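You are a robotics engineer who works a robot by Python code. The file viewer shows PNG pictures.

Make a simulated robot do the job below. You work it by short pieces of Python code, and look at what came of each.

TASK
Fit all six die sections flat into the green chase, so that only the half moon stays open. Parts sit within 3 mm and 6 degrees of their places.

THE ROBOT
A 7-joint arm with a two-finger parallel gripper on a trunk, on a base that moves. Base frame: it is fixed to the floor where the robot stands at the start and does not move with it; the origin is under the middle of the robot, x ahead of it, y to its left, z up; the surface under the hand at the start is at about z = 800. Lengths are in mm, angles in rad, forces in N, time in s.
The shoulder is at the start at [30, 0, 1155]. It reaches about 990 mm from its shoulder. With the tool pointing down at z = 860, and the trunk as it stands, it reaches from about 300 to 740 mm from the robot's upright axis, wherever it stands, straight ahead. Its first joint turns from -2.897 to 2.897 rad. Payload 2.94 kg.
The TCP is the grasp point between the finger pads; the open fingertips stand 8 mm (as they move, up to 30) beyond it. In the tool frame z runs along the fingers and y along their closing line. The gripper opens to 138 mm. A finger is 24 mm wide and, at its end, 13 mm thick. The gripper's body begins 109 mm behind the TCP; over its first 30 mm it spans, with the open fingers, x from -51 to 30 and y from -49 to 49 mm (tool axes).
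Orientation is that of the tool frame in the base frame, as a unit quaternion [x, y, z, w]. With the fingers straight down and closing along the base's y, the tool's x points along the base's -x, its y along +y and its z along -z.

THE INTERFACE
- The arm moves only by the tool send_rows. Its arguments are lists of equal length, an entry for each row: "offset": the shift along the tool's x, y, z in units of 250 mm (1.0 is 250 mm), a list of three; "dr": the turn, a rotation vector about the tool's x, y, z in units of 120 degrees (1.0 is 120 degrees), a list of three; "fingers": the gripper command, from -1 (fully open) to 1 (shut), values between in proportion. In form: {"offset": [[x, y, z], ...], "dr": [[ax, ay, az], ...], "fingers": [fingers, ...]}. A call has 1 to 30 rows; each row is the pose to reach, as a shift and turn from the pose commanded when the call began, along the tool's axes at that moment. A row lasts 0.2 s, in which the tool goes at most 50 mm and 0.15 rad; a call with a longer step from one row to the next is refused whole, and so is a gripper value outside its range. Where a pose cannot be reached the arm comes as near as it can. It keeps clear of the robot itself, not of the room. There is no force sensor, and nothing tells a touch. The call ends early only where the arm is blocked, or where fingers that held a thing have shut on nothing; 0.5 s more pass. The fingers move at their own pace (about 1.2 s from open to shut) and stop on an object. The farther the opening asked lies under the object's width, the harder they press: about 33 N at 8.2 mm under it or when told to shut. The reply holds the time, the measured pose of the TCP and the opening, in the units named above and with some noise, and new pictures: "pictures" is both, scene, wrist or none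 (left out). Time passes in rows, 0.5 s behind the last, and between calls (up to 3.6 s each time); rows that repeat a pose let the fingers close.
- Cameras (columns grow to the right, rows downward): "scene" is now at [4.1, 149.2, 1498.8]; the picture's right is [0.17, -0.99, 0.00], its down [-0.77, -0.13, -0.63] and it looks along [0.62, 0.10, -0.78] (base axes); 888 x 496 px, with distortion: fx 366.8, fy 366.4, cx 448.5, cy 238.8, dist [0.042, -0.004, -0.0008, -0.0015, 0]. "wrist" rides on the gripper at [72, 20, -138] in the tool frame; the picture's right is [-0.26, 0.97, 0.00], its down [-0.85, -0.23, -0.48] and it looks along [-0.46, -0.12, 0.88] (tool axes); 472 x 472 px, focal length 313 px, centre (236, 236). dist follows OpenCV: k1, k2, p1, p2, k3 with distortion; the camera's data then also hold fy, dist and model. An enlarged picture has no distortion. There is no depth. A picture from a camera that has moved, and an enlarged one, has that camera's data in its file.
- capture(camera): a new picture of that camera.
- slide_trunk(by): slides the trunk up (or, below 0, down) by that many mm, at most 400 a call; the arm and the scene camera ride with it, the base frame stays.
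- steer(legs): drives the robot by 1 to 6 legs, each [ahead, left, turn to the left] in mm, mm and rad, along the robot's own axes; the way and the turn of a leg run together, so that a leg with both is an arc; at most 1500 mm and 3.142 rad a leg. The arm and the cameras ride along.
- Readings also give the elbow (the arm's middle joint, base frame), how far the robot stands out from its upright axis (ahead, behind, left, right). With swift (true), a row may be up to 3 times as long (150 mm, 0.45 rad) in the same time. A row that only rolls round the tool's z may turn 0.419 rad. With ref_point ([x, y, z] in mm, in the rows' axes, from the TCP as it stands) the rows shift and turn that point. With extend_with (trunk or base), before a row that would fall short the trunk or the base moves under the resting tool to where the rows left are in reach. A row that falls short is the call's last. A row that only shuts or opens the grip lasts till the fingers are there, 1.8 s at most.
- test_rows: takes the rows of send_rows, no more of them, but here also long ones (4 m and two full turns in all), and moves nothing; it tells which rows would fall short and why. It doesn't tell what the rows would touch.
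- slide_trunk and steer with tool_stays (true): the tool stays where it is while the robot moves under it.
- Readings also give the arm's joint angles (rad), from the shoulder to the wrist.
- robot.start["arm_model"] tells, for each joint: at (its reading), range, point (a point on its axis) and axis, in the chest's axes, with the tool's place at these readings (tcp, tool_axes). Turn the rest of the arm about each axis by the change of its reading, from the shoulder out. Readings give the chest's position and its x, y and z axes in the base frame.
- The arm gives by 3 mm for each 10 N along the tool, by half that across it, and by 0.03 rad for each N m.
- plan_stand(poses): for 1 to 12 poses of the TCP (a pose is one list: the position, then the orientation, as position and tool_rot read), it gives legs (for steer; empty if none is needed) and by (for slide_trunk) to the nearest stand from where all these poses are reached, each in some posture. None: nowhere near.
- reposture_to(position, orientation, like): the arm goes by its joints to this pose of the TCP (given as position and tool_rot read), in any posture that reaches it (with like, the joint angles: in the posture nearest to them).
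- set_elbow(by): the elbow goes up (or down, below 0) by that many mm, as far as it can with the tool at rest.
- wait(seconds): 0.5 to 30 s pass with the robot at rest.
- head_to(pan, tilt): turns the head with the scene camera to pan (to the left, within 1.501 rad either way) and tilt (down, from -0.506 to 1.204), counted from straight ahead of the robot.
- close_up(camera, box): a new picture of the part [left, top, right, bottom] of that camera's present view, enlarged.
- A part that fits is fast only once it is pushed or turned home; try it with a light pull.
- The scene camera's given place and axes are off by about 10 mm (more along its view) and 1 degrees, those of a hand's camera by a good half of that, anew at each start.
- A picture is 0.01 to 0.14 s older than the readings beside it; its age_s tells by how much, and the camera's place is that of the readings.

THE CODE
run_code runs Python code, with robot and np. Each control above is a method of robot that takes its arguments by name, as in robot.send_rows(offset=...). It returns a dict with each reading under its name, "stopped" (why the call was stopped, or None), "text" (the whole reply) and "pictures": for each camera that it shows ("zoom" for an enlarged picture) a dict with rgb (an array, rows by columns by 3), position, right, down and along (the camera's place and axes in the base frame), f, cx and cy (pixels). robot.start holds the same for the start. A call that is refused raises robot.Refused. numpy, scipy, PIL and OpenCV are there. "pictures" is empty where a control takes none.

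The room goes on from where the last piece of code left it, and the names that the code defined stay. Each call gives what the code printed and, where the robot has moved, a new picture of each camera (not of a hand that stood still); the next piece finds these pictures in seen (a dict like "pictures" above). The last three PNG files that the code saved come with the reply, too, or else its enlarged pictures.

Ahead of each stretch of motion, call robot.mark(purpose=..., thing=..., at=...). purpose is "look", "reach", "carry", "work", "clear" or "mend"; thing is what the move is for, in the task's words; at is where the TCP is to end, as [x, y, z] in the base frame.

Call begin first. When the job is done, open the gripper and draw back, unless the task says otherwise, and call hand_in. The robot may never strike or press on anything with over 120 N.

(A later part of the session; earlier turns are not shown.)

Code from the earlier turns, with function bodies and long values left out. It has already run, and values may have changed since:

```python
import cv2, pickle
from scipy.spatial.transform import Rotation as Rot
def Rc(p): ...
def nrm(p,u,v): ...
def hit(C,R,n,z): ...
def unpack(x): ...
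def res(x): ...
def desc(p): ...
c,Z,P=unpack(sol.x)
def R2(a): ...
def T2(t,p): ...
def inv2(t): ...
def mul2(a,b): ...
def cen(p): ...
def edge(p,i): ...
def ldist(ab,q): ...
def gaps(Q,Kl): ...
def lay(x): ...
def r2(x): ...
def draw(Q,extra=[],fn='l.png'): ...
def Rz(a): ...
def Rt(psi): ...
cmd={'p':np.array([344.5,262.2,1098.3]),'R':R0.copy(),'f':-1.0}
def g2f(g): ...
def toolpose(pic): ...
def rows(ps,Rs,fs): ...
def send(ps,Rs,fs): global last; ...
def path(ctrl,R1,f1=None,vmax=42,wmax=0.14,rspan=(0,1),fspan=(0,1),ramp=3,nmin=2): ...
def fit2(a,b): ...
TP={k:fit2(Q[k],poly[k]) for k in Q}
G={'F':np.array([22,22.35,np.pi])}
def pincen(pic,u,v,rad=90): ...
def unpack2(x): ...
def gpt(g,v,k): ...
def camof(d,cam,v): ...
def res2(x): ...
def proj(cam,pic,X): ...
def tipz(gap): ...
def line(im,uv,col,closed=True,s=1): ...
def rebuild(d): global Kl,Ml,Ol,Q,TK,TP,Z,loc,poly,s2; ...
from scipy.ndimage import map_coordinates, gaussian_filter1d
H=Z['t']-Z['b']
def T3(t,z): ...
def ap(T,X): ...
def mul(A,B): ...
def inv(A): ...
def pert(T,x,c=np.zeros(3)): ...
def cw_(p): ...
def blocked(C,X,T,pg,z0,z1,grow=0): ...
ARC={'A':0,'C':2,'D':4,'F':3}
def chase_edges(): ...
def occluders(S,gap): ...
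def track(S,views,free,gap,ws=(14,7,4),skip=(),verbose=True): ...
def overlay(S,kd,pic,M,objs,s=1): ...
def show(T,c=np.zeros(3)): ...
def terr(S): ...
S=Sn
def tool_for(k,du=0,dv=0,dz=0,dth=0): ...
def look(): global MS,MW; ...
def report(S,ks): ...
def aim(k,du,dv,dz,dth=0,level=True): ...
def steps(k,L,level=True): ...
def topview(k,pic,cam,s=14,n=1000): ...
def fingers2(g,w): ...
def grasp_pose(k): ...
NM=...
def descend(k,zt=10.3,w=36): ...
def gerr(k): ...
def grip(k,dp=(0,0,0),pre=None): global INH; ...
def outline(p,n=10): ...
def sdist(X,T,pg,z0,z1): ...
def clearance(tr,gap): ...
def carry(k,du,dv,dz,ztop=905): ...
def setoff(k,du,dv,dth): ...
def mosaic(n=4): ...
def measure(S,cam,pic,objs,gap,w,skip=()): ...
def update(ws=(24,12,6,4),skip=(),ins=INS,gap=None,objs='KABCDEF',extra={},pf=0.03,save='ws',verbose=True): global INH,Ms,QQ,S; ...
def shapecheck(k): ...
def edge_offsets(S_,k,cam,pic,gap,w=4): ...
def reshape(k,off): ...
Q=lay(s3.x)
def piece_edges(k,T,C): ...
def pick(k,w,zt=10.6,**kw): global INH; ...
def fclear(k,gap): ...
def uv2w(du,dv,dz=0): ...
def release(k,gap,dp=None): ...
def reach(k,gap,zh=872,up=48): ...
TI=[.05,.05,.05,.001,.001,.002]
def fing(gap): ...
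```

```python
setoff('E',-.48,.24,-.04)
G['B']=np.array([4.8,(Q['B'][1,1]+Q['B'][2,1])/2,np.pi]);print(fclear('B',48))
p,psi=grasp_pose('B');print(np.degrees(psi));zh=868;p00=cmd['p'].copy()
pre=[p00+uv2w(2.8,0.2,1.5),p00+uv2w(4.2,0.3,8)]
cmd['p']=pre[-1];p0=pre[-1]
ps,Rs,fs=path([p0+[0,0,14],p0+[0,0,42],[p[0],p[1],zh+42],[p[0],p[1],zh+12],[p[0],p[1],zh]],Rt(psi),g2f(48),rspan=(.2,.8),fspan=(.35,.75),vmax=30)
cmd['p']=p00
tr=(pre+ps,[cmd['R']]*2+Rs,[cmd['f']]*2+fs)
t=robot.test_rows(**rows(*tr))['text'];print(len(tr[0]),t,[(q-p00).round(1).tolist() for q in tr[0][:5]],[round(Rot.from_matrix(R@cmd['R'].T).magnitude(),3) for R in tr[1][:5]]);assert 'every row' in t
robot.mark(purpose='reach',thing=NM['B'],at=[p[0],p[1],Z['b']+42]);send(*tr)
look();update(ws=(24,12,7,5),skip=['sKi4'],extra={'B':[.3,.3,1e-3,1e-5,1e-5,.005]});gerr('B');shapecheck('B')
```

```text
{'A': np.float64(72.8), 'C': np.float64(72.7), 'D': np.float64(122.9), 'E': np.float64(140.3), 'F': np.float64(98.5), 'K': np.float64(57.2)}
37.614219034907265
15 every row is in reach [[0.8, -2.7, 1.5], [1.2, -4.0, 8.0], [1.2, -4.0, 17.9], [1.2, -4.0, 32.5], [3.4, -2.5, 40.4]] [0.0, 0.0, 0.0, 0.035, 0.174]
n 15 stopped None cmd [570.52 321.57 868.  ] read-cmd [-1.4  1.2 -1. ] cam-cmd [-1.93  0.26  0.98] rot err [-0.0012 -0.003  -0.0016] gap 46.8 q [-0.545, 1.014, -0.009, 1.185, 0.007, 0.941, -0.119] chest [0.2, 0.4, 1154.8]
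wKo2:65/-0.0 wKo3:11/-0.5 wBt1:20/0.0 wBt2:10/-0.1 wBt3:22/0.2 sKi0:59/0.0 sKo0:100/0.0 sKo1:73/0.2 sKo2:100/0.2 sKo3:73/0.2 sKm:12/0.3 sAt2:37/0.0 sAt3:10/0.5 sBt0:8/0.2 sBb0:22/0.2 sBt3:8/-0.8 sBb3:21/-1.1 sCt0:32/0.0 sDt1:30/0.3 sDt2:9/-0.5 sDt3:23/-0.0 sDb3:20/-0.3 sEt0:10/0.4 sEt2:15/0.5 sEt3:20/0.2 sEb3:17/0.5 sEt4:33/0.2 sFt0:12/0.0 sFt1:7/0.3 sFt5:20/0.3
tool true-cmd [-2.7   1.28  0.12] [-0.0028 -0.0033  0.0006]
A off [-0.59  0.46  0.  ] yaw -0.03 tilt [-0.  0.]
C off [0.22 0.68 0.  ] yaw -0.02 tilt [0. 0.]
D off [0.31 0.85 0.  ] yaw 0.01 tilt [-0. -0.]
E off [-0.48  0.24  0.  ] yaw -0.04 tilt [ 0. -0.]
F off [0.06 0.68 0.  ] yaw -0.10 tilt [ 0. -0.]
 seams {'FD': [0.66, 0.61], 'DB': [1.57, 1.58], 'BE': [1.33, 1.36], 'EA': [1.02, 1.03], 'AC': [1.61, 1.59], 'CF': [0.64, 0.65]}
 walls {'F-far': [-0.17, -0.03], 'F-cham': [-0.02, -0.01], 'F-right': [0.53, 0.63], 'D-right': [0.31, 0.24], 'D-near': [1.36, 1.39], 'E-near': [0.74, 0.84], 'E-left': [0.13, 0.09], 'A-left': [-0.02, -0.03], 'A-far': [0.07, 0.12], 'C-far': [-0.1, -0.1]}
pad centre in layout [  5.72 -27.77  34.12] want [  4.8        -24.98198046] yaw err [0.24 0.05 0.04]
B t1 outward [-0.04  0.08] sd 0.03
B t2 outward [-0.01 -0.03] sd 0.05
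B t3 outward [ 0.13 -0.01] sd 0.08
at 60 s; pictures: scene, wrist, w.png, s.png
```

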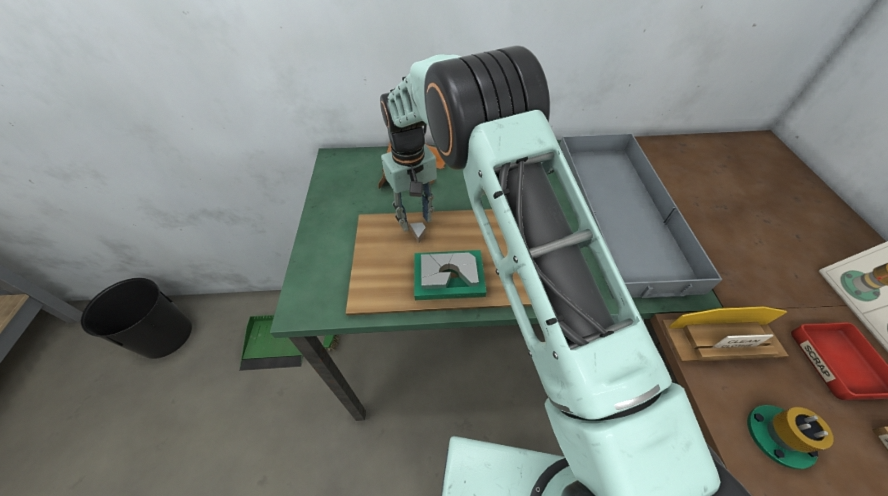

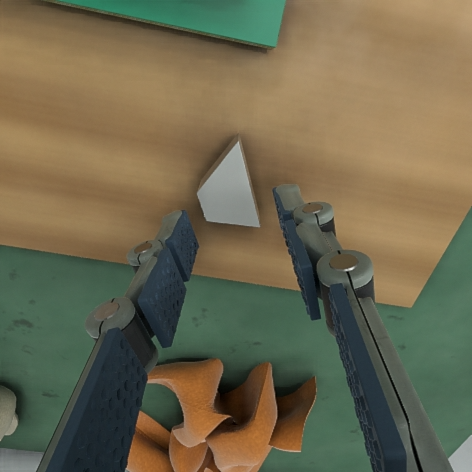

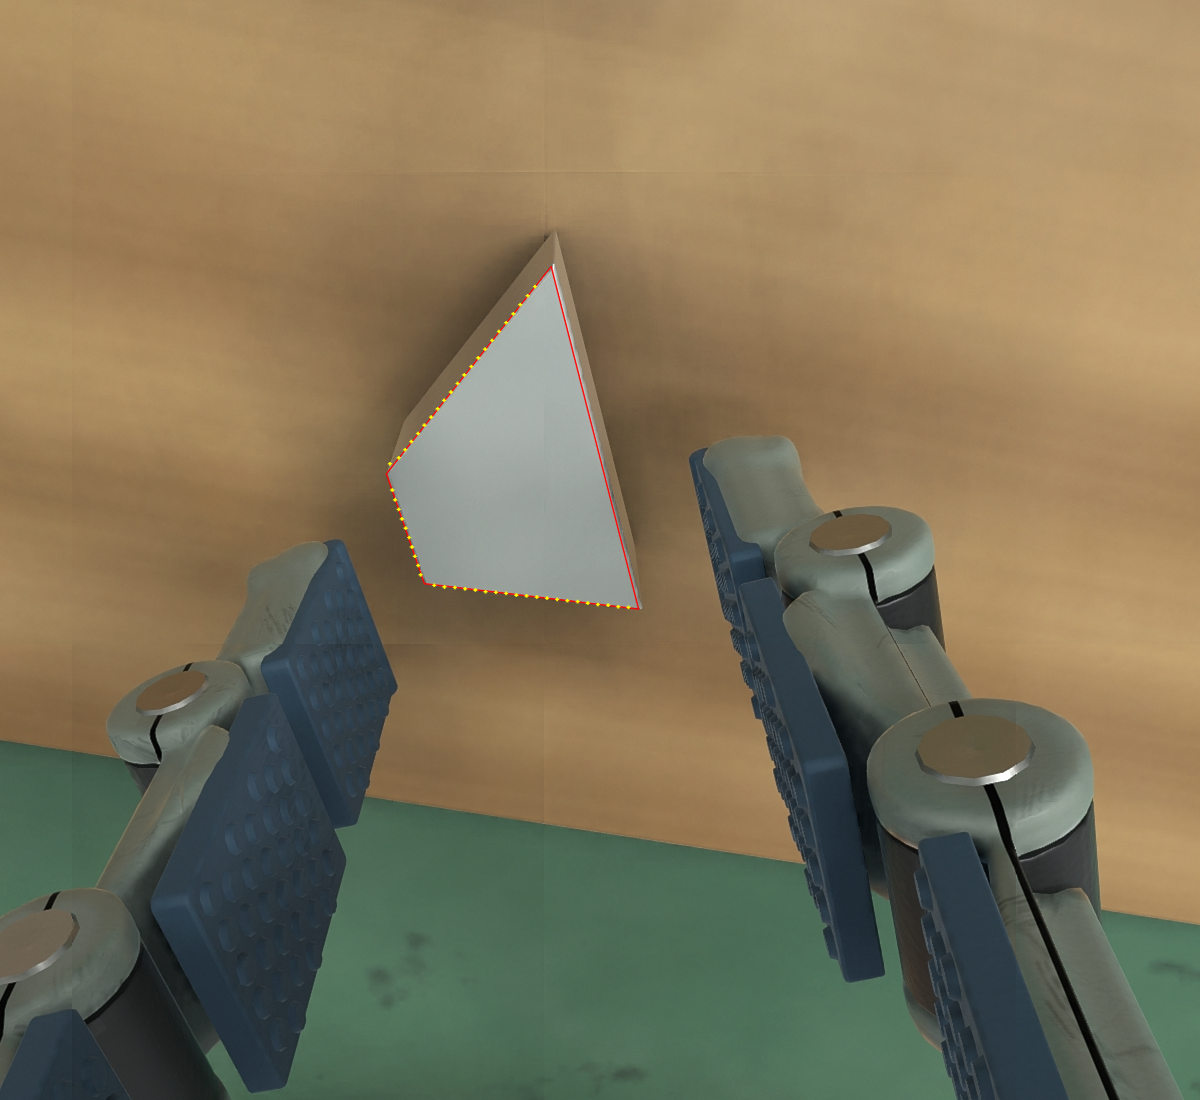

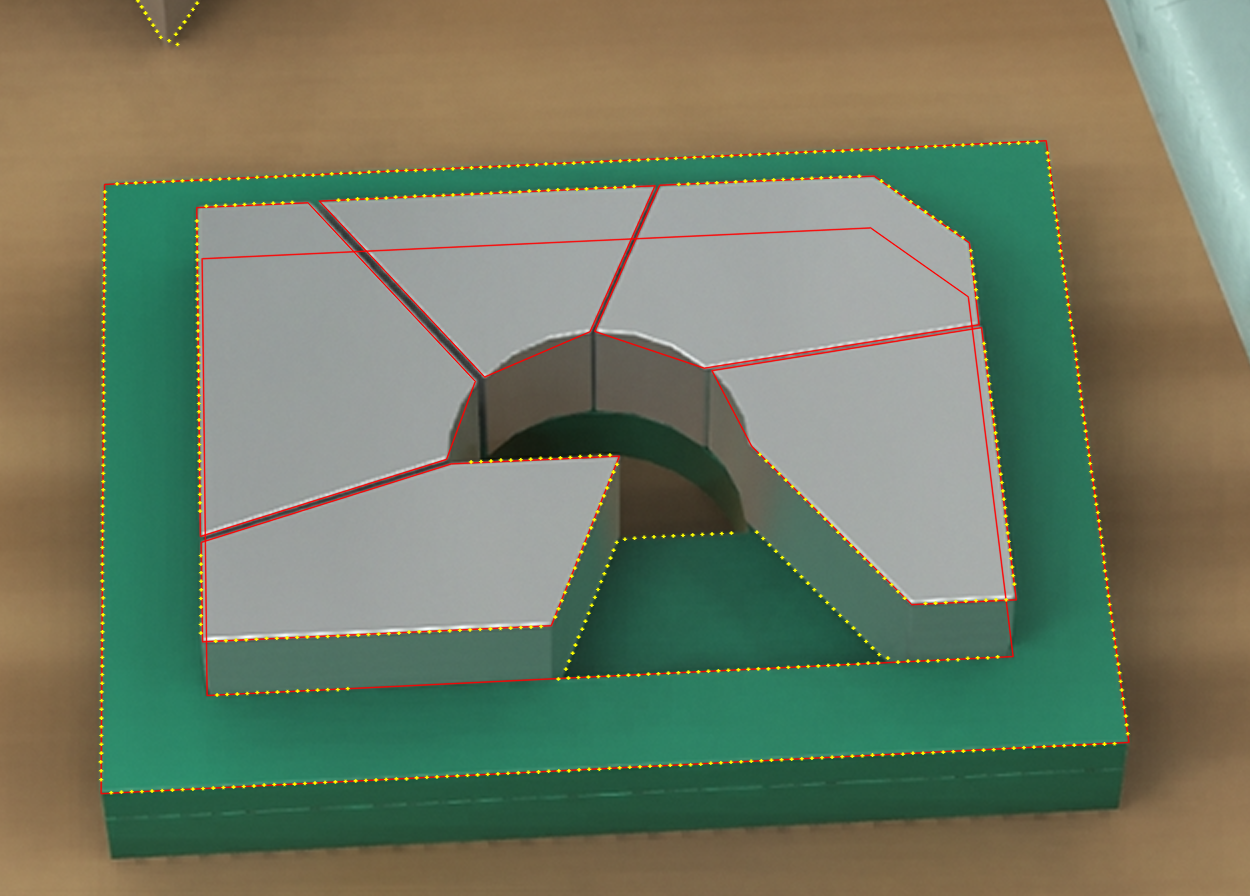

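```python
p,psi=grasp_pose('B');p[2]=Z['b']+12.3+30;pe=p-np.array([-0.9,0.9,-1.6])
ps,Rs,fs=path([pe],Rt(psi),g2f(42),vmax=8,ramp=2);send(ps,Rs,fs)
def lookB():
    global MW,MS
    MW=mosaic();MS=robot.close_up(camera='scene',box=[375,212,535,302])['pictures']['zoom']
lookB();update(ws=(24,12,7,5),skip=['sKi4'],extra={'B':[.1,.1,1e-3,1e-5,1e-5,.002]},save='w');gerr('B')
```

```text
n 4 stopped None cmd [571.23 320.24 852.9 ] read-cmd [-1.2  0.8  0.9] cam-cmd [-0.22  1.15  1.  ] rot err [-0.0014 -0.0035 -0.0003] gap 42.8 q [-0.541, 1.038, -0.007, 1.18, 0.007, 0.922, -0.122] chest [0.1, 0.4, 1154.8]
wKo2:52/0.0 wKo3:9/0.2 wBt1:16/-0.0 wBt2:10/-0.7 wBt3:23/-0.0 wBb3:23/0.2 sKi0:57/0.0 sKo0:100/0.0 sKo1:73/0.0 sKo2:100/0.2 sKo3:73/0.2 sKm:12/0.3 sAt2:37/0.0 sAt3:10/0.5 sBt0:25/-0.0 sBb0:26/-0.0 sBt1:18/0.5 sBt2:10/0.3 sBt3:23/-0.3 sBb3:22/-0.5 sCt0:32/0.3 sDt1:30/-0.0 sDt2:9/-0.2 sDt3:23/0.0 sDb3:20/-0.2 sEt0:10/0.3 sEt2:15/0.5 sEt3:20/0.2 sEb3:17/0.2 sEt4:33/0.2 sFt0:12/0.2 sFt1:7/0.2 sFt5:20/0.3
tool true-cmd [-1.18  0.84  0.01] [ 0.0015 -0.0026  0.0005]
A off [-0.6   0.46  0.  ] yaw -0.03 tilt [-0.  0.]
C off [0.22 0.68 0.  ] yaw -0.02 tilt [0. 0.]
D off [0.31 0.85 0.  ] yaw 0.01 tilt [-0. -0.]
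E off [-0.47  0.24 -0.  ] yaw -0.04 tilt [ 0. -0.]
F off [0.06 0.69 0.  ] yaw -0.10 tilt [ 0. -0.]
 seams {'FD': [0.67, 0.61], 'DB': [1.57, 1.59], 'BE': [1.33, 1.36], 'EA': [1.02, 1.04], 'AC': [1.61, 1.59], 'CF': [0.65, 0.65]}
 walls {'F-far': [-0.17, -0.04], 'F-cham': [-0.02, -0.01], 'F-right': [0.53, 0.63], 'D-right': [0.31, 0.24], 'D-near': [1.36, 1.4], 'E-near': [0.74, 0.83], 'E-left': [0.14, 0.09], 'A-left': [-0.02, -0.03], 'A-far': [0.07, 0.11], 'C-far': [-0.11, -0.1]}
pad centre in layout [  5.18 -25.05  18.91] want [  4.8        -24.98198046] yaw err [0.03 0.17 0.07]
at 61 s; pictures: scene, wrist, w.png
```

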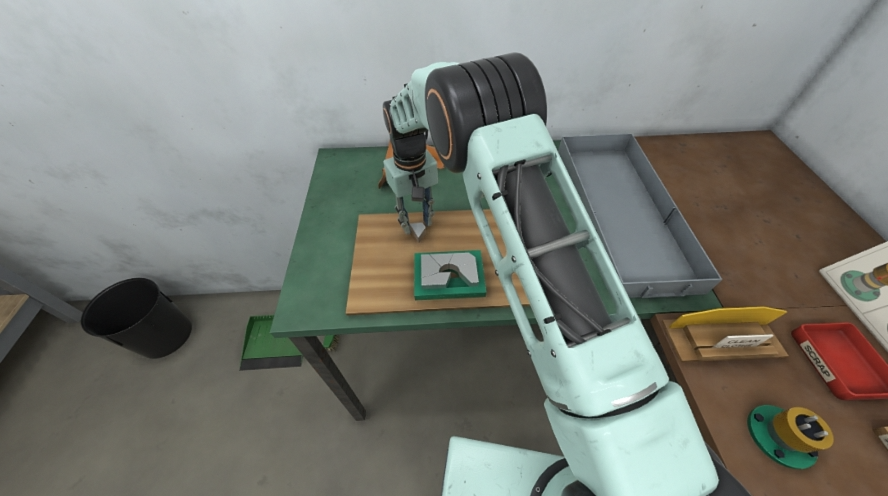

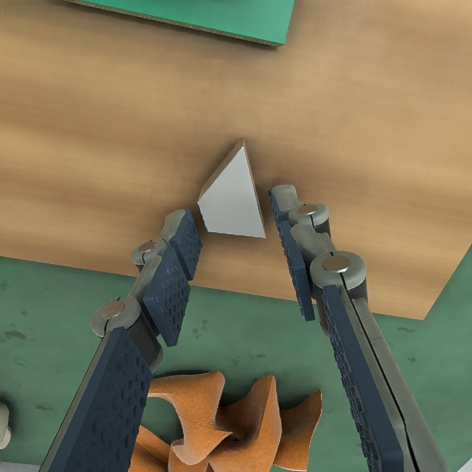

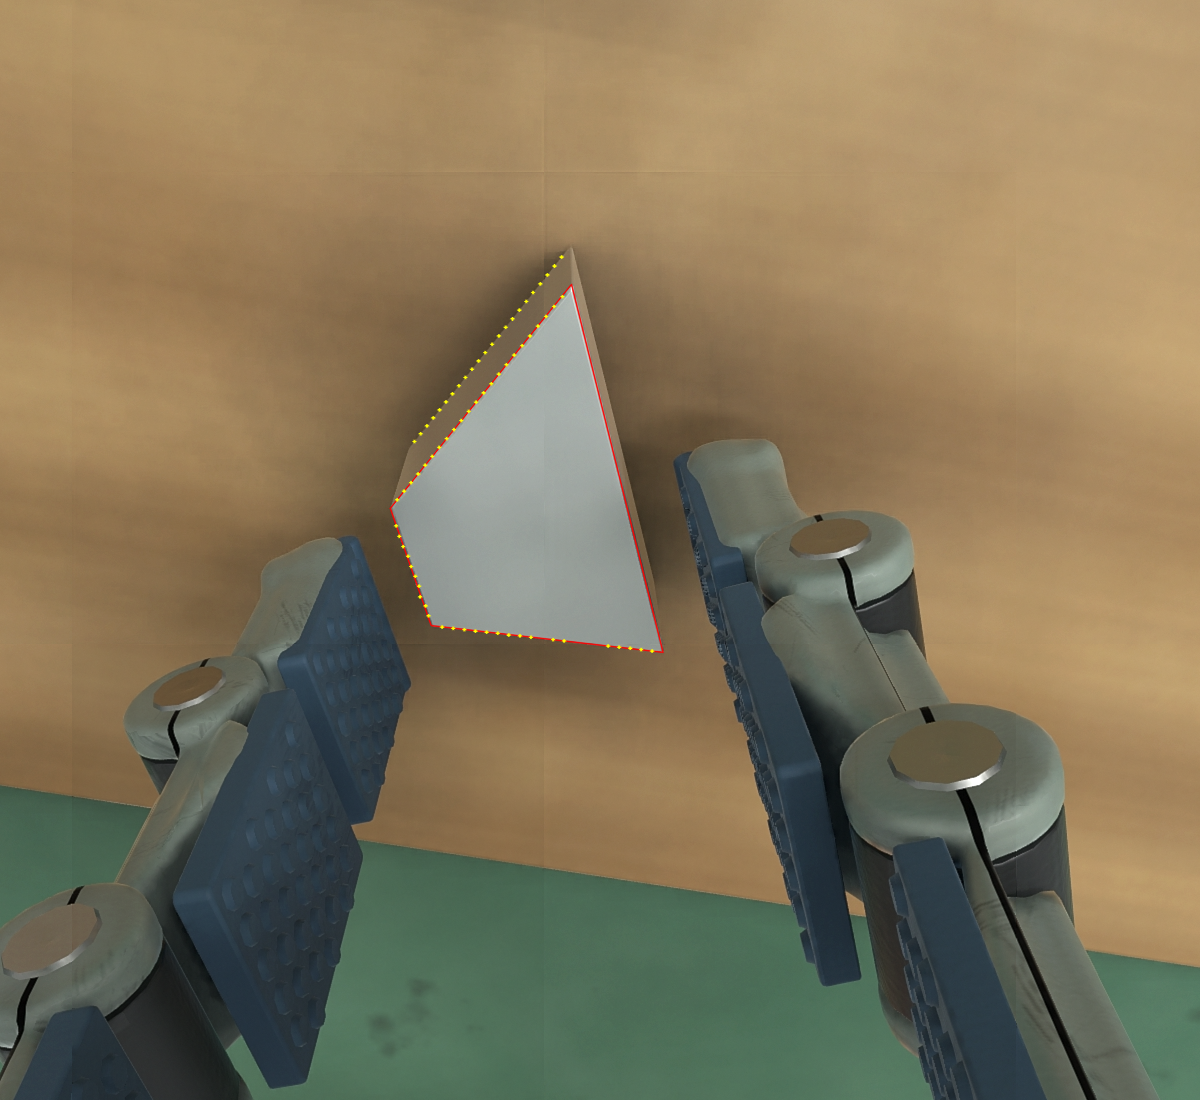

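```python
p=cmd['p']+S['B'][1]@np.array([-0.3,0,-1.8])
send([p,p],[cmd['R']]*2,[g2f(36),1.0])
lookB();update(ws=(24,12,7,5),skip=['sKi4'],extra={'B':[1,1,.2,.005,.005,.03]},save='w');gerr('B')
S['held']='B';INH=mul(inv(S['T']),S['B']);print(show(S['B'],np.r_[cen(Q['B']),0]))
```

```text
n 2 stopped None cmd [571.47 320.42 851.1 ] read-cmd [0.4 1.3 0.7] cam-cmd [-0.73  2.21  1.16] rot err [ 0.0014 -0.0031  0.0006] gap 29.7 q [-0.539, 1.042, -0.007, 1.175, 0.007, 0.92, -0.124] chest [0.0, 0.4, 1154.8]
wKo2:50/0.0 wKo3:9/-0.7 wBt1:13/0.0 wBt3:23/0.2 wBb3:23/0.4 sKi0:57/0.0 sKo0:100/0.0 sKo1:73/-0.0 sKo2:100/0.2 sKo3:73/0.3 sKm:12/0.3 sAt2:37/-0.0 sAt3:10/0.5 sBt0:17/0.5 sBb0:23/0.5 sBt1:13/0.8 sBt3:23/-0.5 sBb3:23/-0.8 sCt0:32/0.3 sDt1:30/0.3 sDt2:9/-0.3 sDt3:23/0.2 sDb3:20/-0.0 sEt0:10/0.5 sEt2:15/0.5 sEt3:20/0.3 sEb3:17/0.3 sEt4:33/0.2 sFt0:12/0.3 sFt1:7/0.3 sFt5:20/0.2
tool true-cmd [-1.63  1.    1.75] [ 0.0021 -0.0053  0.0017]
A off [-0.59  0.46  0.  ] yaw -0.03 tilt [-0.  0.]
C off [0.22 0.69 0.  ] yaw -0.02 tilt [0. 0.]
D off [0.32 0.85 0.  ] yaw 0.01 tilt [-0. -0.]
E off [-0.47  0.23 -0.  ] yaw -0.04 tilt [ 0. -0.]
F off [0.06 0.69 0.  ] yaw -0.10 tilt [ 0. -0.]
 seams {'FD': [0.67, 0.61], 'DB': [1.58, 1.59], 'BE': [1.33, 1.35], 'EA': [1.03, 1.05], 'AC': [1.61, 1.59], 'CF': [0.65, 0.66]}
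 walls {'F-far': [-0.17, -0.04], 'F-cham': [-0.03, -0.02], 'F-right': [0.53, 0.63], 'D-right': [0.3, 0.23], 'D-near': [1.36, 1.4], 'E-near': [0.74, 0.83], 'E-left': [0.14, 0.1], 'A-left': [-0.02, -0.03], 'A-far': [0.06, 0.11], 'C-far': [-0.11, -0.11]}
pad centre in layout [  4.57 -25.77  18.59] want [  4.8        -24.98198046] yaw err [-0.03  0.3   0.22]
[560.07 315.83 809.25] yaw -142.50 tilt [-0.09 -0.08]
at 62 s; pictures: scene, wrist, w.png
```

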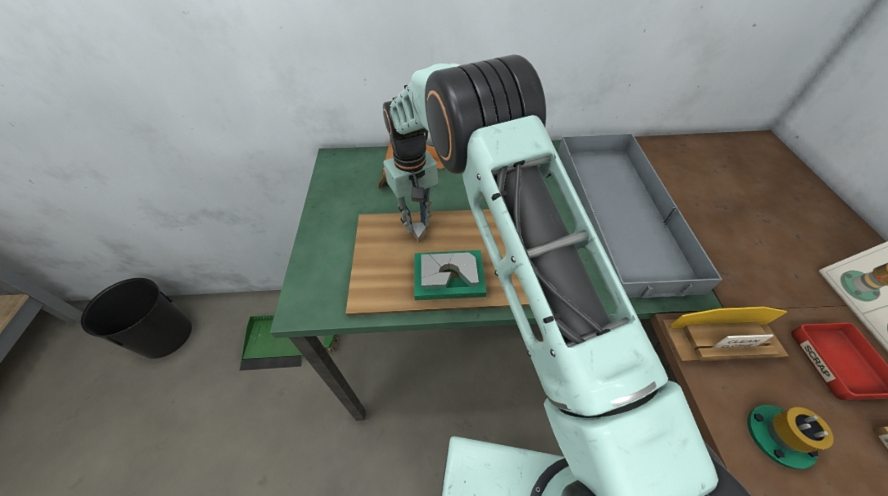

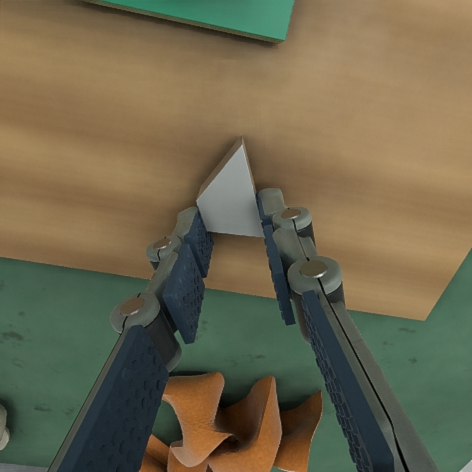

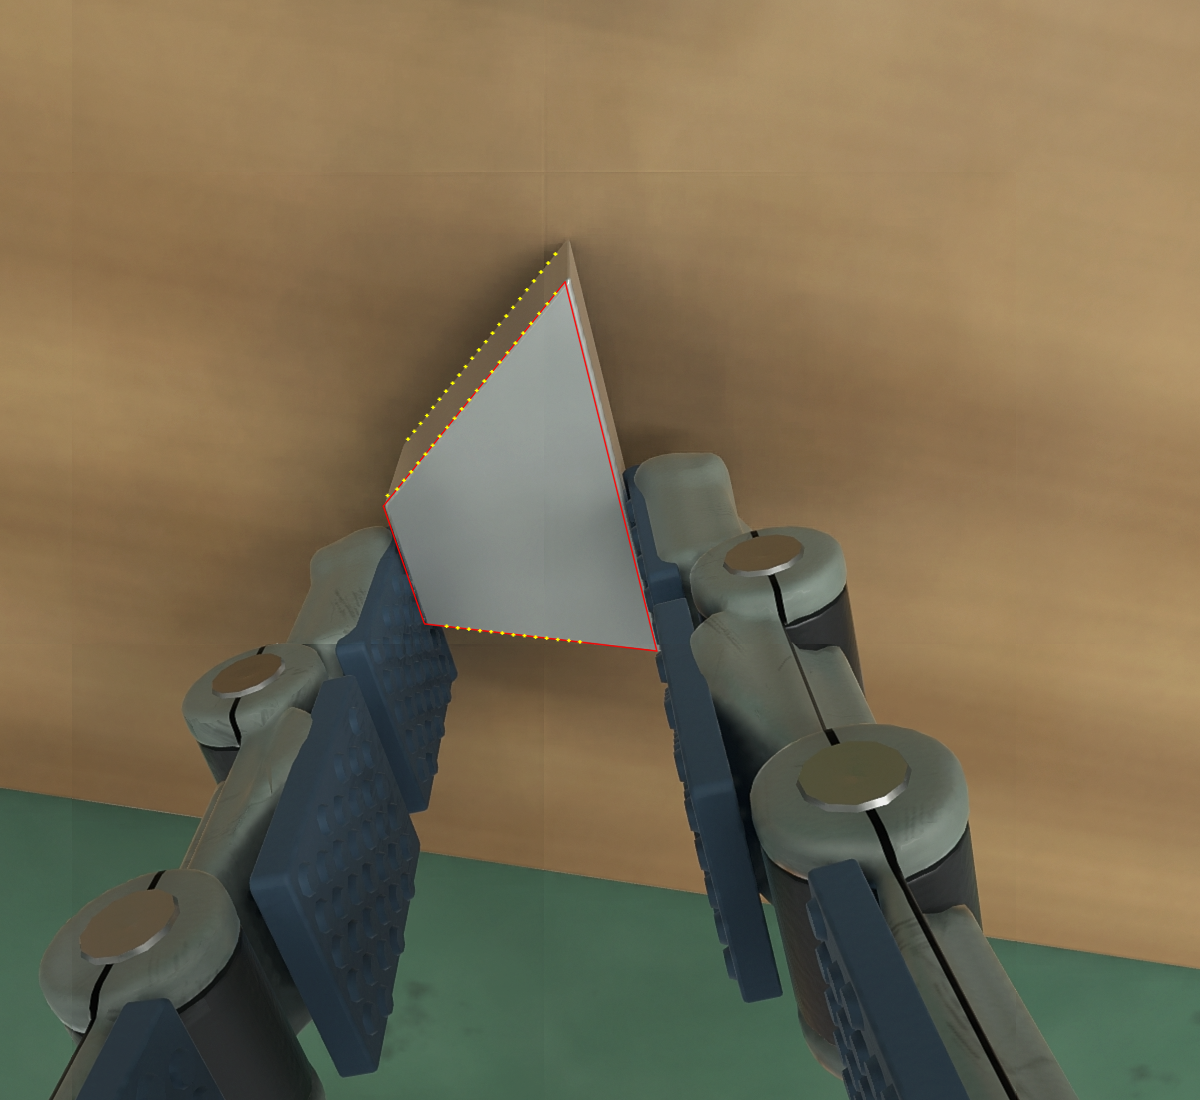

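```python
def piece_edges(k,T,C):
    p=Q[k];c=ap(inv(T),C);E=[]
    for i in range(len(p)):
        if ARC.get(k)==i: continue
        a,b=edge(p,i);s=ldist((a,b),c[:2])/c[2]
        E.append((0.006<s<0.09,'t%d'%i,np.r_[a,H],np.r_[b,H]))
        if s>0.12: E.append((False,'b%d'%i,np.r_[a,0],np.r_[b,0]))
    return E
def measure(S,cam,pic,objs,gap,w,skip=()):
    O=occluders(S,gap);out=[]
    if 'lg' not in pic: pic['lg']=np.log(cv2.GaussianBlur(pic['rgb'].astype(np.float32),(0,0),0.7)+25)
    im=pic['lg'];hh,ww=im.shape[:2]
    if ww==888: O.append(('T',S['T'],np.array([[100,48],[45,48],[45,-8],[100,-8.]]),-175,-112,0))
    for k in objs:
        if k in skip: continue
        for sl,nm,a,b in (chase_edges() if k=='K' else piece_edges(k,S[k],cam[0])):
            if k+nm in skip or k+nm[0] in skip: continue
            L=np.linalg.norm(b-a);t=np.arange(1.5,L-1.4,1.5)/L;Xl=a+t[:,None]*(b-a);X=ap(S[k],Xl);ok=np.ones(len(X),bool)
            if ((X-cam[0])@cam[1][:,2]).min()<20: continue
            for o in O:
                if o[0]=='T' and ww>1000 and k+nm=='Bt2': continue
                if o[0]!=k: ok&=~blocked(cam[0],X,*o[1:5],(o[5] if not(o[0] in 'ABCDEF' and nm[0]=='t' and abs(S[k][0][2]-o[1][0][2])<2) else 2.5))
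            uv=proj(cam,pic,X);e=uv[-1]-uv[0];e/=np.linalg.norm(e);n=np.array([-e[1],e[0]])
            ok&=(uv[:,0]>w+4)&(uv[:,1]>w+4)&(uv[:,0]<ww-w-4)&(uv[:,1]<hh-w-4)
            if ok.sum()<3: continue
            uv=uv[ok];Xl=Xl[ok];s=np.arange(-w-2,w+2.01,.25);tt=np.arange(-3,3.1,1)
            pp=uv[:,None,None]+s[None,:,None,None]*n+tt[None,None,:,None]*e-.5
            pr=np.stack([map_coordinates(im[...,c],[pp[...,1],pp[...,0]],order=1).mean(2) for c in range(3)],-1)
            dd=gaussian_filter1d(pr,3,axis=1,order=1)*4;gr=np.linalg.norm(dd,axis=2)
            if sl is True: gr=gaussian_filter1d(np.exp(pr[...,0])+np.exp(pr[...,2]),5,axis=1,order=1)*4/120
            gr[:,:8]=0;gr[:,-8:]=0;j=gr.argmax(1);m=gr.max(1);good=(m>0.02)&(j>8)&(j<len(s)-9);q=uv+s[j][:,None]*n
            if sl is True: q=q-0.5*n
            if ww>1000: good&=(np.abs((q+236)%472-236)>2).all(1)
            if good.sum()<3: continue
            out.append(dict(k=k,nm=nm,Xl=Xl[good],uv=q[good],n=n,w=np.clip(m[good]/0.05,.3,1)*(0.6 if nm[0]=='b' else 1)))
    return out
S['held']=None;S['B']=T3(TP['B'],Z['b'])
update(ws=(24,12,7,5),skip=['sKi4'],extra={'B':[1,1,.05,.003,.003,.03]},save='w');gerr('B')
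S['held']='B';INH=mul(inv(S['T']),S['B']);print(show(S['B'],np.r_[cen(Q['B']),0]))
```

```text
wKo2:49/-0.0 wKo3:9/-0.2 wBt0:16/1.6 wBt1:14/0.5 wBt2:10/-0.0 wBt3:22/0.5 wBb3:22/0.7 sKi0:56/0.0 sKo0:100/-0.0 sKo1:73/0.2 sKo2:100/0.4 sKo3:73/0.2 sKm:12/0.3 sAt2:37/0.0 sAt3:10/0.3 sBt0:17/-0.5 sBb0:22/-0.5 sBt1:14/1.9 sBt3:23/-0.8 sBb3:23/-1.3 sCt0:32/0.1 sDt1:30/0.0 sDt2:9/-0.2 sDt3:23/0.2 sDb3:20/-0.1 sEt0:10/0.5 sEt2:15/0.5 sEt3:20/0.1 sEb3:17/0.2 sEt4:33/0.2 sFt0:12/0.0 sFt1:7/0.3 sFt5:20/0.3
tool true-cmd [-1.49  0.93  0.64] [0.0032 0.001  0.001 ]
A off [-0.6   0.47  0.  ] yaw -0.03 tilt [-0.  0.]
C off [0.22 0.69 0.  ] yaw -0.02 tilt [0. 0.]
D off [0.32 0.85 0.  ] yaw 0.01 tilt [-0. -0.]
E off [-0.47  0.23 -0.  ] yaw -0.03 tilt [ 0. -0.]
F off [0.07 0.7  0.  ] yaw -0.10 tilt [ 0. -0.]
 seams {'FD': [0.67, 0.62], 'DB': [1.58, 1.59], 'BE': [1.33, 1.35], 'EA': [1.03, 1.05], 'AC': [1.62, 1.59], 'CF': [0.65, 0.66]}
 walls {'F-far': [-0.18, -0.05], 'F-cham': [-0.03, -0.03], 'F-right': [0.52, 0.62], 'D-right': [0.3, 0.23], 'D-near': [1.36, 1.4], 'E-near': [0.74, 0.83], 'E-left': [0.14, 0.1], 'A-left': [-0.02, -0.03], 'A-far': [0.06, 0.11], 'C-far': [-0.11, -0.11]}
pad centre in layout [  4.14 -25.37  17.68] want [  4.8        -24.98198046] yaw err [-0.33  0.04  0.32]
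[559.46 315.87 809.05] yaw -142.65 tilt [-0.11 -0.11]
at 62 s; pictures: w.png
```

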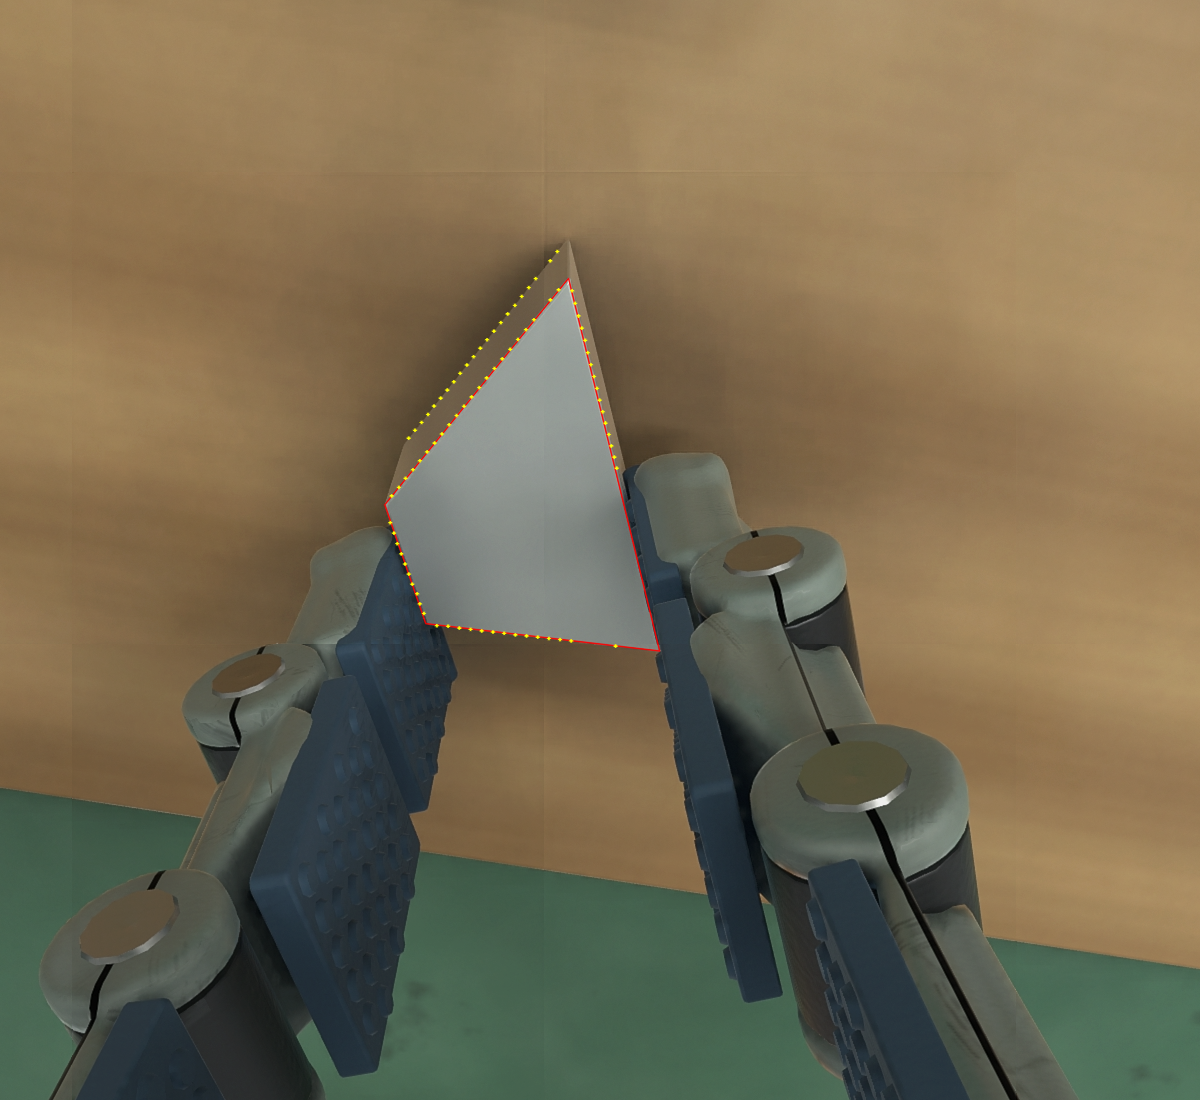

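```python
BIAS=np.array([-0.3,-0.4,-1.2])
carry('B',0.8,-5.2,15,ztop=910)
look();update(ws=(24,12,7,5),skip=['sKi4'],ins=[.4,.4,.5,.01,.01,.01]);fing(29.5)
```

```text
psi 102.69590319969129
15 every row is in reach
clearance ['K43', 'K43', 'K43', 'K40', 'K31', 'C22', 'C22', 'C23', 'C23', 'C22', 'E19', 'E16', 'D4', 'D4', 'D4']
n 15 stopped None cmd [420.66 212.2  879.71] read-cmd [-1.1  0.5 -0. ] cam-cmd [ 0.44  0.98 -0.41] rot err [ 0.0001  0.0043 -0.001 ] gap 29.7 q [-0.312, 0.616, 0.225, 1.984, -0.239, 0.571, -1.091] chest [0.3, 0.4, 1154.0]
wKi0:10/1.2 wKo0:42/-0.0 wKo1:72/-0.0 wKo2:62/-0.0 wKo3:26/0.2 wAt2:14/0.3 wBt0:17/0.5 wBt1:14/0.4 wBt2:10/-0.0 wBt3:21/0.2 wBb3:22/0.3 wCt0:9/0.0 wDt1:29/0.0 wDt2:8/-0.9 wDt3:23/0.5 wEt0:5/0.5 wFt0:12/-0.4 wFt1:8/0.3 wFt5:20/-0.2 sKi0:17/0.1 sKo0:100/-0.1 sKo1:64/0.3 sKo2:23/0.2 sKo3:73/-0.0 sAt2:37/0.0 sAt3:3/0.3 sBt0:14/-0.3 sBb0:14/0.3 sBt3:18/-0.3 sDt1:30/0.2 sDt2:8/-0.5 sEt0:10/0.5 sEt2:8/0.6 sEt4:33/0.2 sFt0:3/0.3 sFt1:7/0.5
tool true-cmd [ 0.62 -0.31 -0.64] [-0.0006  0.0062 -0.0014]
A off [-0.6   0.47  0.  ] yaw -0.04 tilt [-0.  0.]
B off [ 1.15 -4.41 16.39] yaw -0.00 tilt [0.25 0.31]
C off [0.22 0.69 0.  ] yaw -0.02 tilt [0. 0.]
D off [0.31 0.85 0.  ] yaw 0.00 tilt [-0. -0.]
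E off [-0.48  0.23  0.  ] yaw -0.03 tilt [ 0. -0.]
F off [0.07 0.68 0.  ] yaw -0.10 tilt [ 0. -0.]
 seams {'FD': [0.65, 0.6], 'DB': [3.25, 3.26], 'BE': [4.05, 4.07], 'EA': [1.03, 1.06], 'AC': [1.62, 1.59], 'CF': [0.66, 0.66]}
 walls {'F-far': [-0.16, -0.03], 'F-cham': [-0.02, -0.01], 'F-right': [0.52, 0.62], 'D-right': [0.31, 0.24], 'D-near': [1.36, 1.4], 'B-near': [-3.81, -3.82], 'E-near': [0.74, 0.83], 'E-left': [0.13, 0.08], 'A-left': [-0.03, -0.03], 'A-far': [0.06, 0.11], 'C-far': [-0.11, -0.11]}
[[17.1, -44.4, 28.3], [-6.9, -44.5, 28.3], [-6.8, -57.5, 28.4], [17.2, -57.4, 28.4]] r [38.4 35.2 48.  50.4]
[[17.0, -14.9, 28.1], [-7.0, -15.0, 28.2], [-7.1, -2.0, 28.1], [16.9, -1.9, 28.1]] r [17.7  8.6 10.7 18.8]
at 65 s; pictures: scene, wrist, w.png, s.png
```

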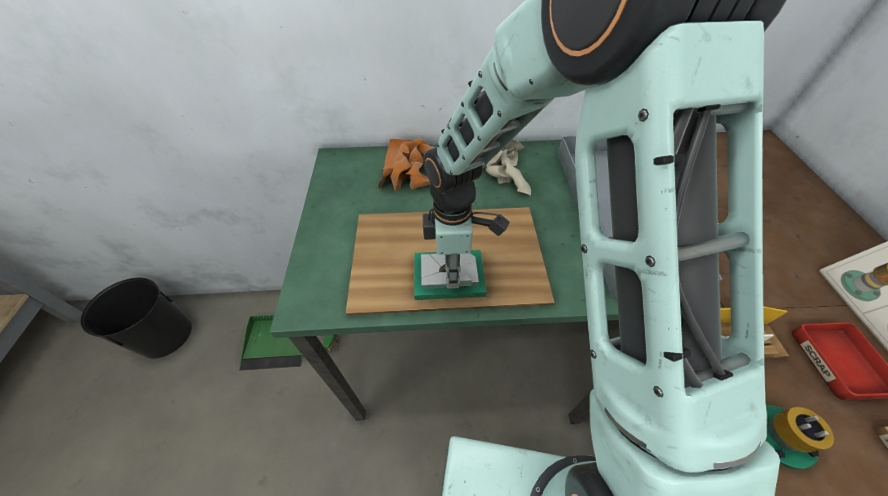

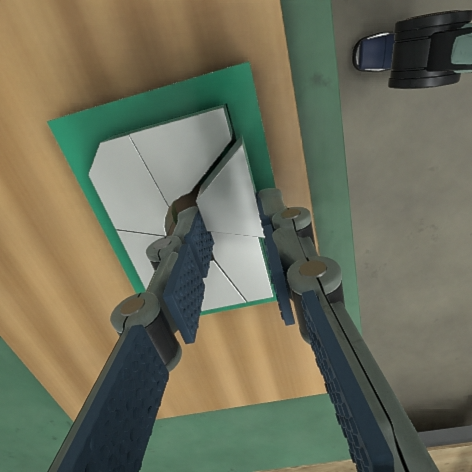

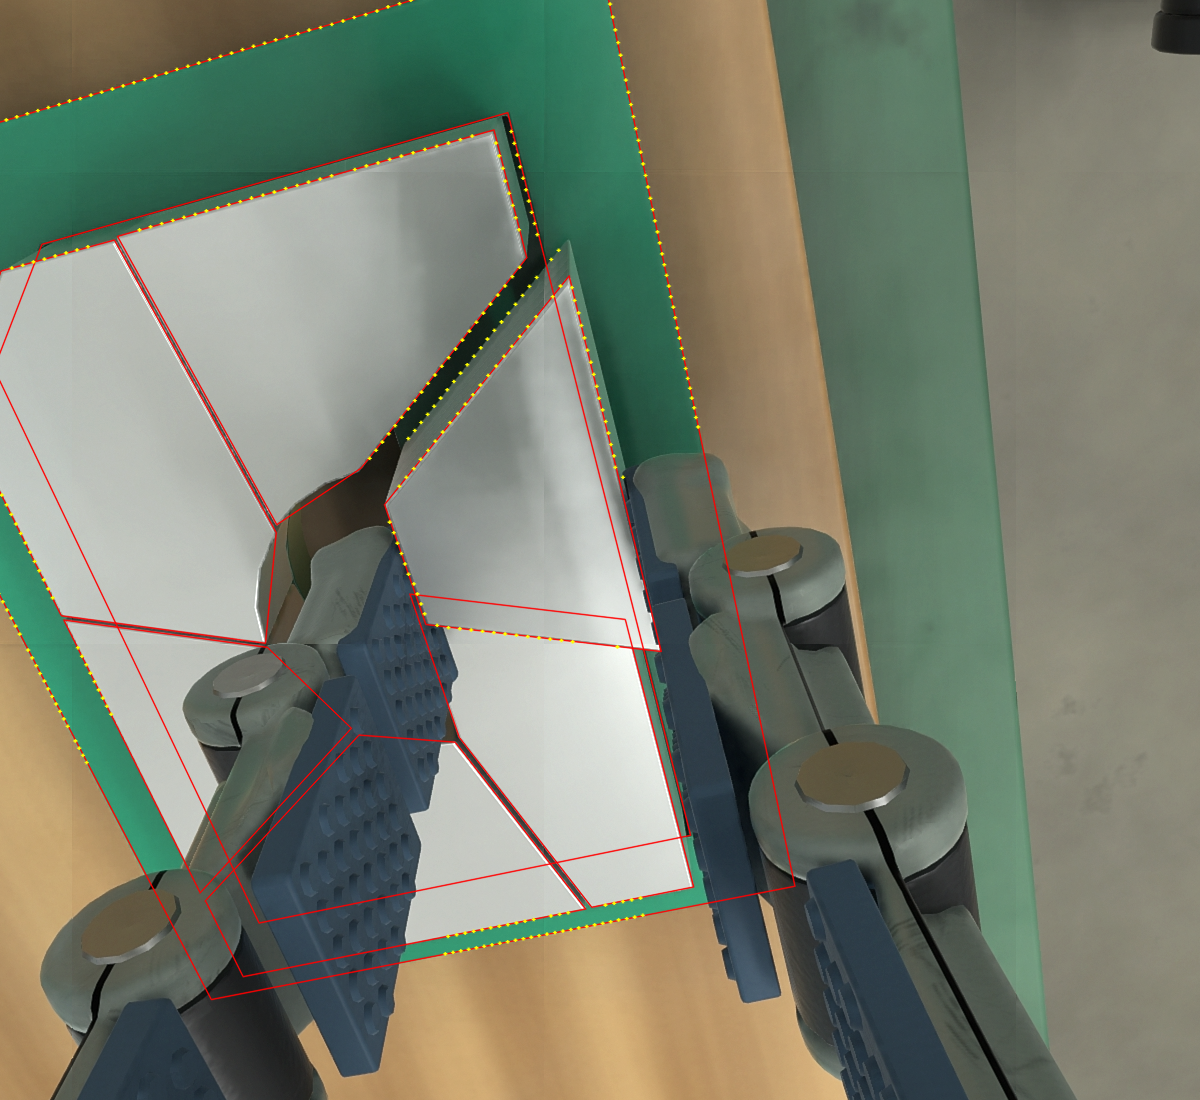

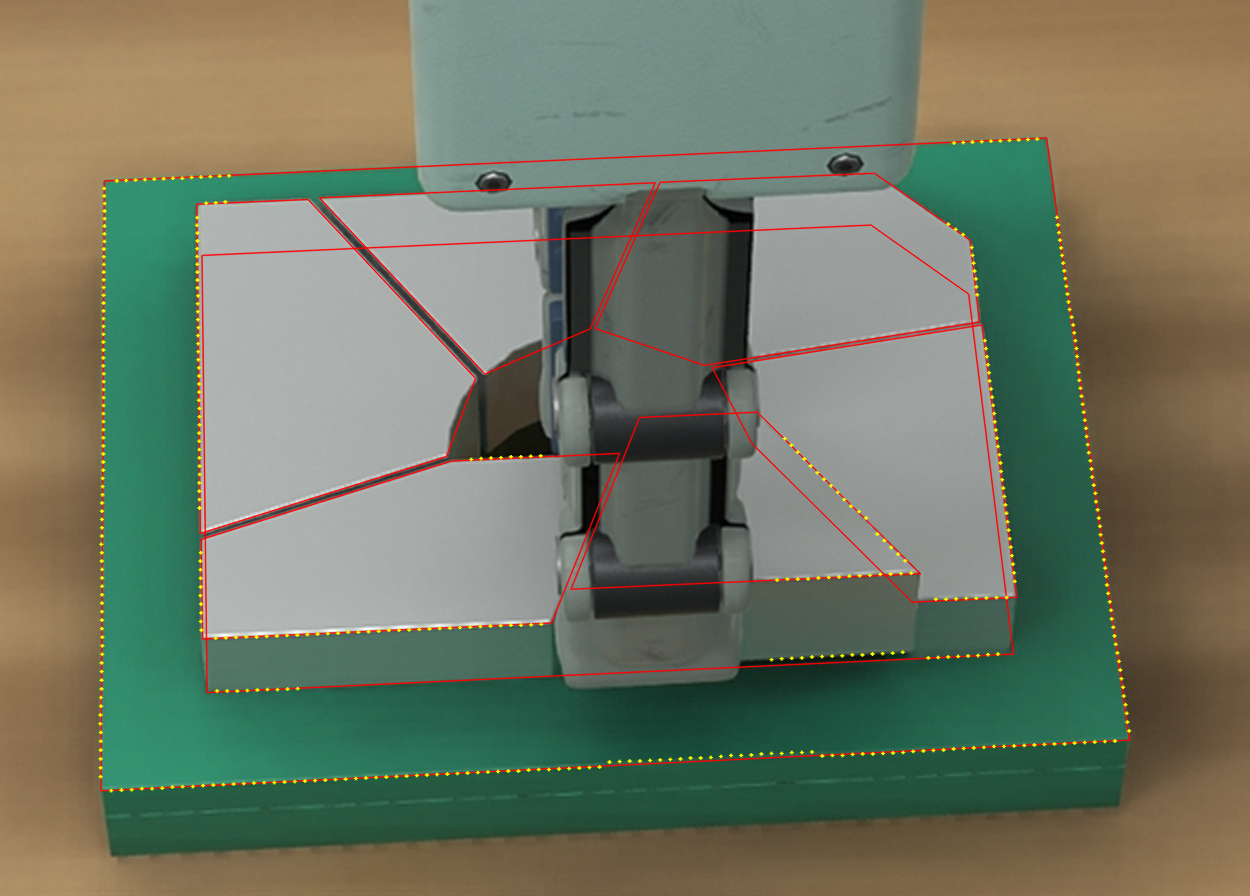

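```python
steps('B',[(0.9,-2.6,15.6),(0.5,-0.3,14.5),(0.3,0.9,13.5),(0.3,1.0,12.7)],level=False)
SK=['sKi4','sBt3','wBt1','sKo0']
look();update(ws=(24,12,7,5),skip=SK[:3],ins=[.1,.1,.1,.002,.002,.003]);fing(29.5);print(QQ['E'][2:].round(2))
```

```text
n 4 stopped None cmd [425.76 214.19 876.02] read-cmd [-1.8 -0.4 -0.9] cam-cmd [-1.82 -0.85 -1.66] rot err [-0.0017  0.0053  0.0005] gap 29.7 q [-0.314, 0.635, 0.222, 1.969, -0.244, 0.567, -1.089] chest [0.2, 0.4, 1154.0]
wKi0:8/1.0 wKo0:43/-0.1 wKo1:73/-0.2 wKo2:61/-0.0 wKo3:26/0.2 wAt2:18/0.2 wBt0:17/0.3 wBt2:10/0.2 wBt3:22/0.2 wCt0:7/-0.1 wDt1:29/0.1 wDt2:7/-1.2 wDt3:22/0.2 wEt2:6/0.5 wFt0:12/-0.4 wFt1:7/0.1 wFt5:20/-0.1 sKi0:37/0.0 sKo0:100/-0.1 sKo1:65/0.3 sKo2:22/0.3 sKo3:73/-0.0 sAt2:37/0.0 sAt3:3/0.5 sBt0:14/-0.2 sBb0:14/0.3 sDt1:30/0.2 sDt2:9/-0.5 sEt0:10/0.5 sEt2:7/0.5 sEt4:33/0.2 sFt0:5/0.3 sFt1:7/0.5
tool true-cmd [-0.22 -0.26 -2.35] [-0.0005  0.0056 -0.0018]
A off [-0.6   0.47  0.  ] yaw -0.04 tilt [-0.  0.]
B off [ 0.15  0.16 11.  ] yaw 0.03 tilt [0.28 0.31]
C off [0.22 0.68 0.  ] yaw -0.02 tilt [0. 0.]
D off [0.31 0.86 0.  ] yaw 0.00 tilt [-0. -0.]
E off [-0.49  0.24  0.  ] yaw -0.03 tilt [ 0. -0.]
F off [0.06 0.67 0.  ] yaw -0.09 tilt [ 0. -0.]
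 seams {'FD': [0.63, 0.58], 'DB': [1.37, 1.36], 'BE': [1.42, 1.46], 'EA': [1.02, 1.06], 'AC': [1.62, 1.59], 'CF': [0.66, 0.66]}
 walls {'F-far': [-0.15, -0.02], 'F-cham': [-0.01, -0.0], 'F-right': [0.53, 0.63], 'D-right': [0.31, 0.24], 'D-near': [1.37, 1.41], 'B-near': [0.77, 0.74], 'E-near': [0.74, 0.83], 'E-left': [0.12, 0.08], 'A-left': [-0.04, -0.03], 'A-far': [0.05, 0.1], 'C-far': [-0.11, -0.11]}
[[16.0, -39.8, 22.9], [-8.0, -39.9, 22.9], [-7.9, -52.9, 23.0], [16.1, -52.8, 23.0]] r [33.8 30.9 43.6 45.7]
[[15.9, -10.3, 22.8], [-8.1, -10.4, 22.8], [-8.1, 2.6, 22.7], [15.9, 2.7, 22.7]] r [15.9  8.1 15.  20.3]
[[-22.46 -10.05]
 [  2.96 -10.11]
 [ -8.87 -39.41]]
at 66 s; pictures: scene, wrist, w.png, s.png
```

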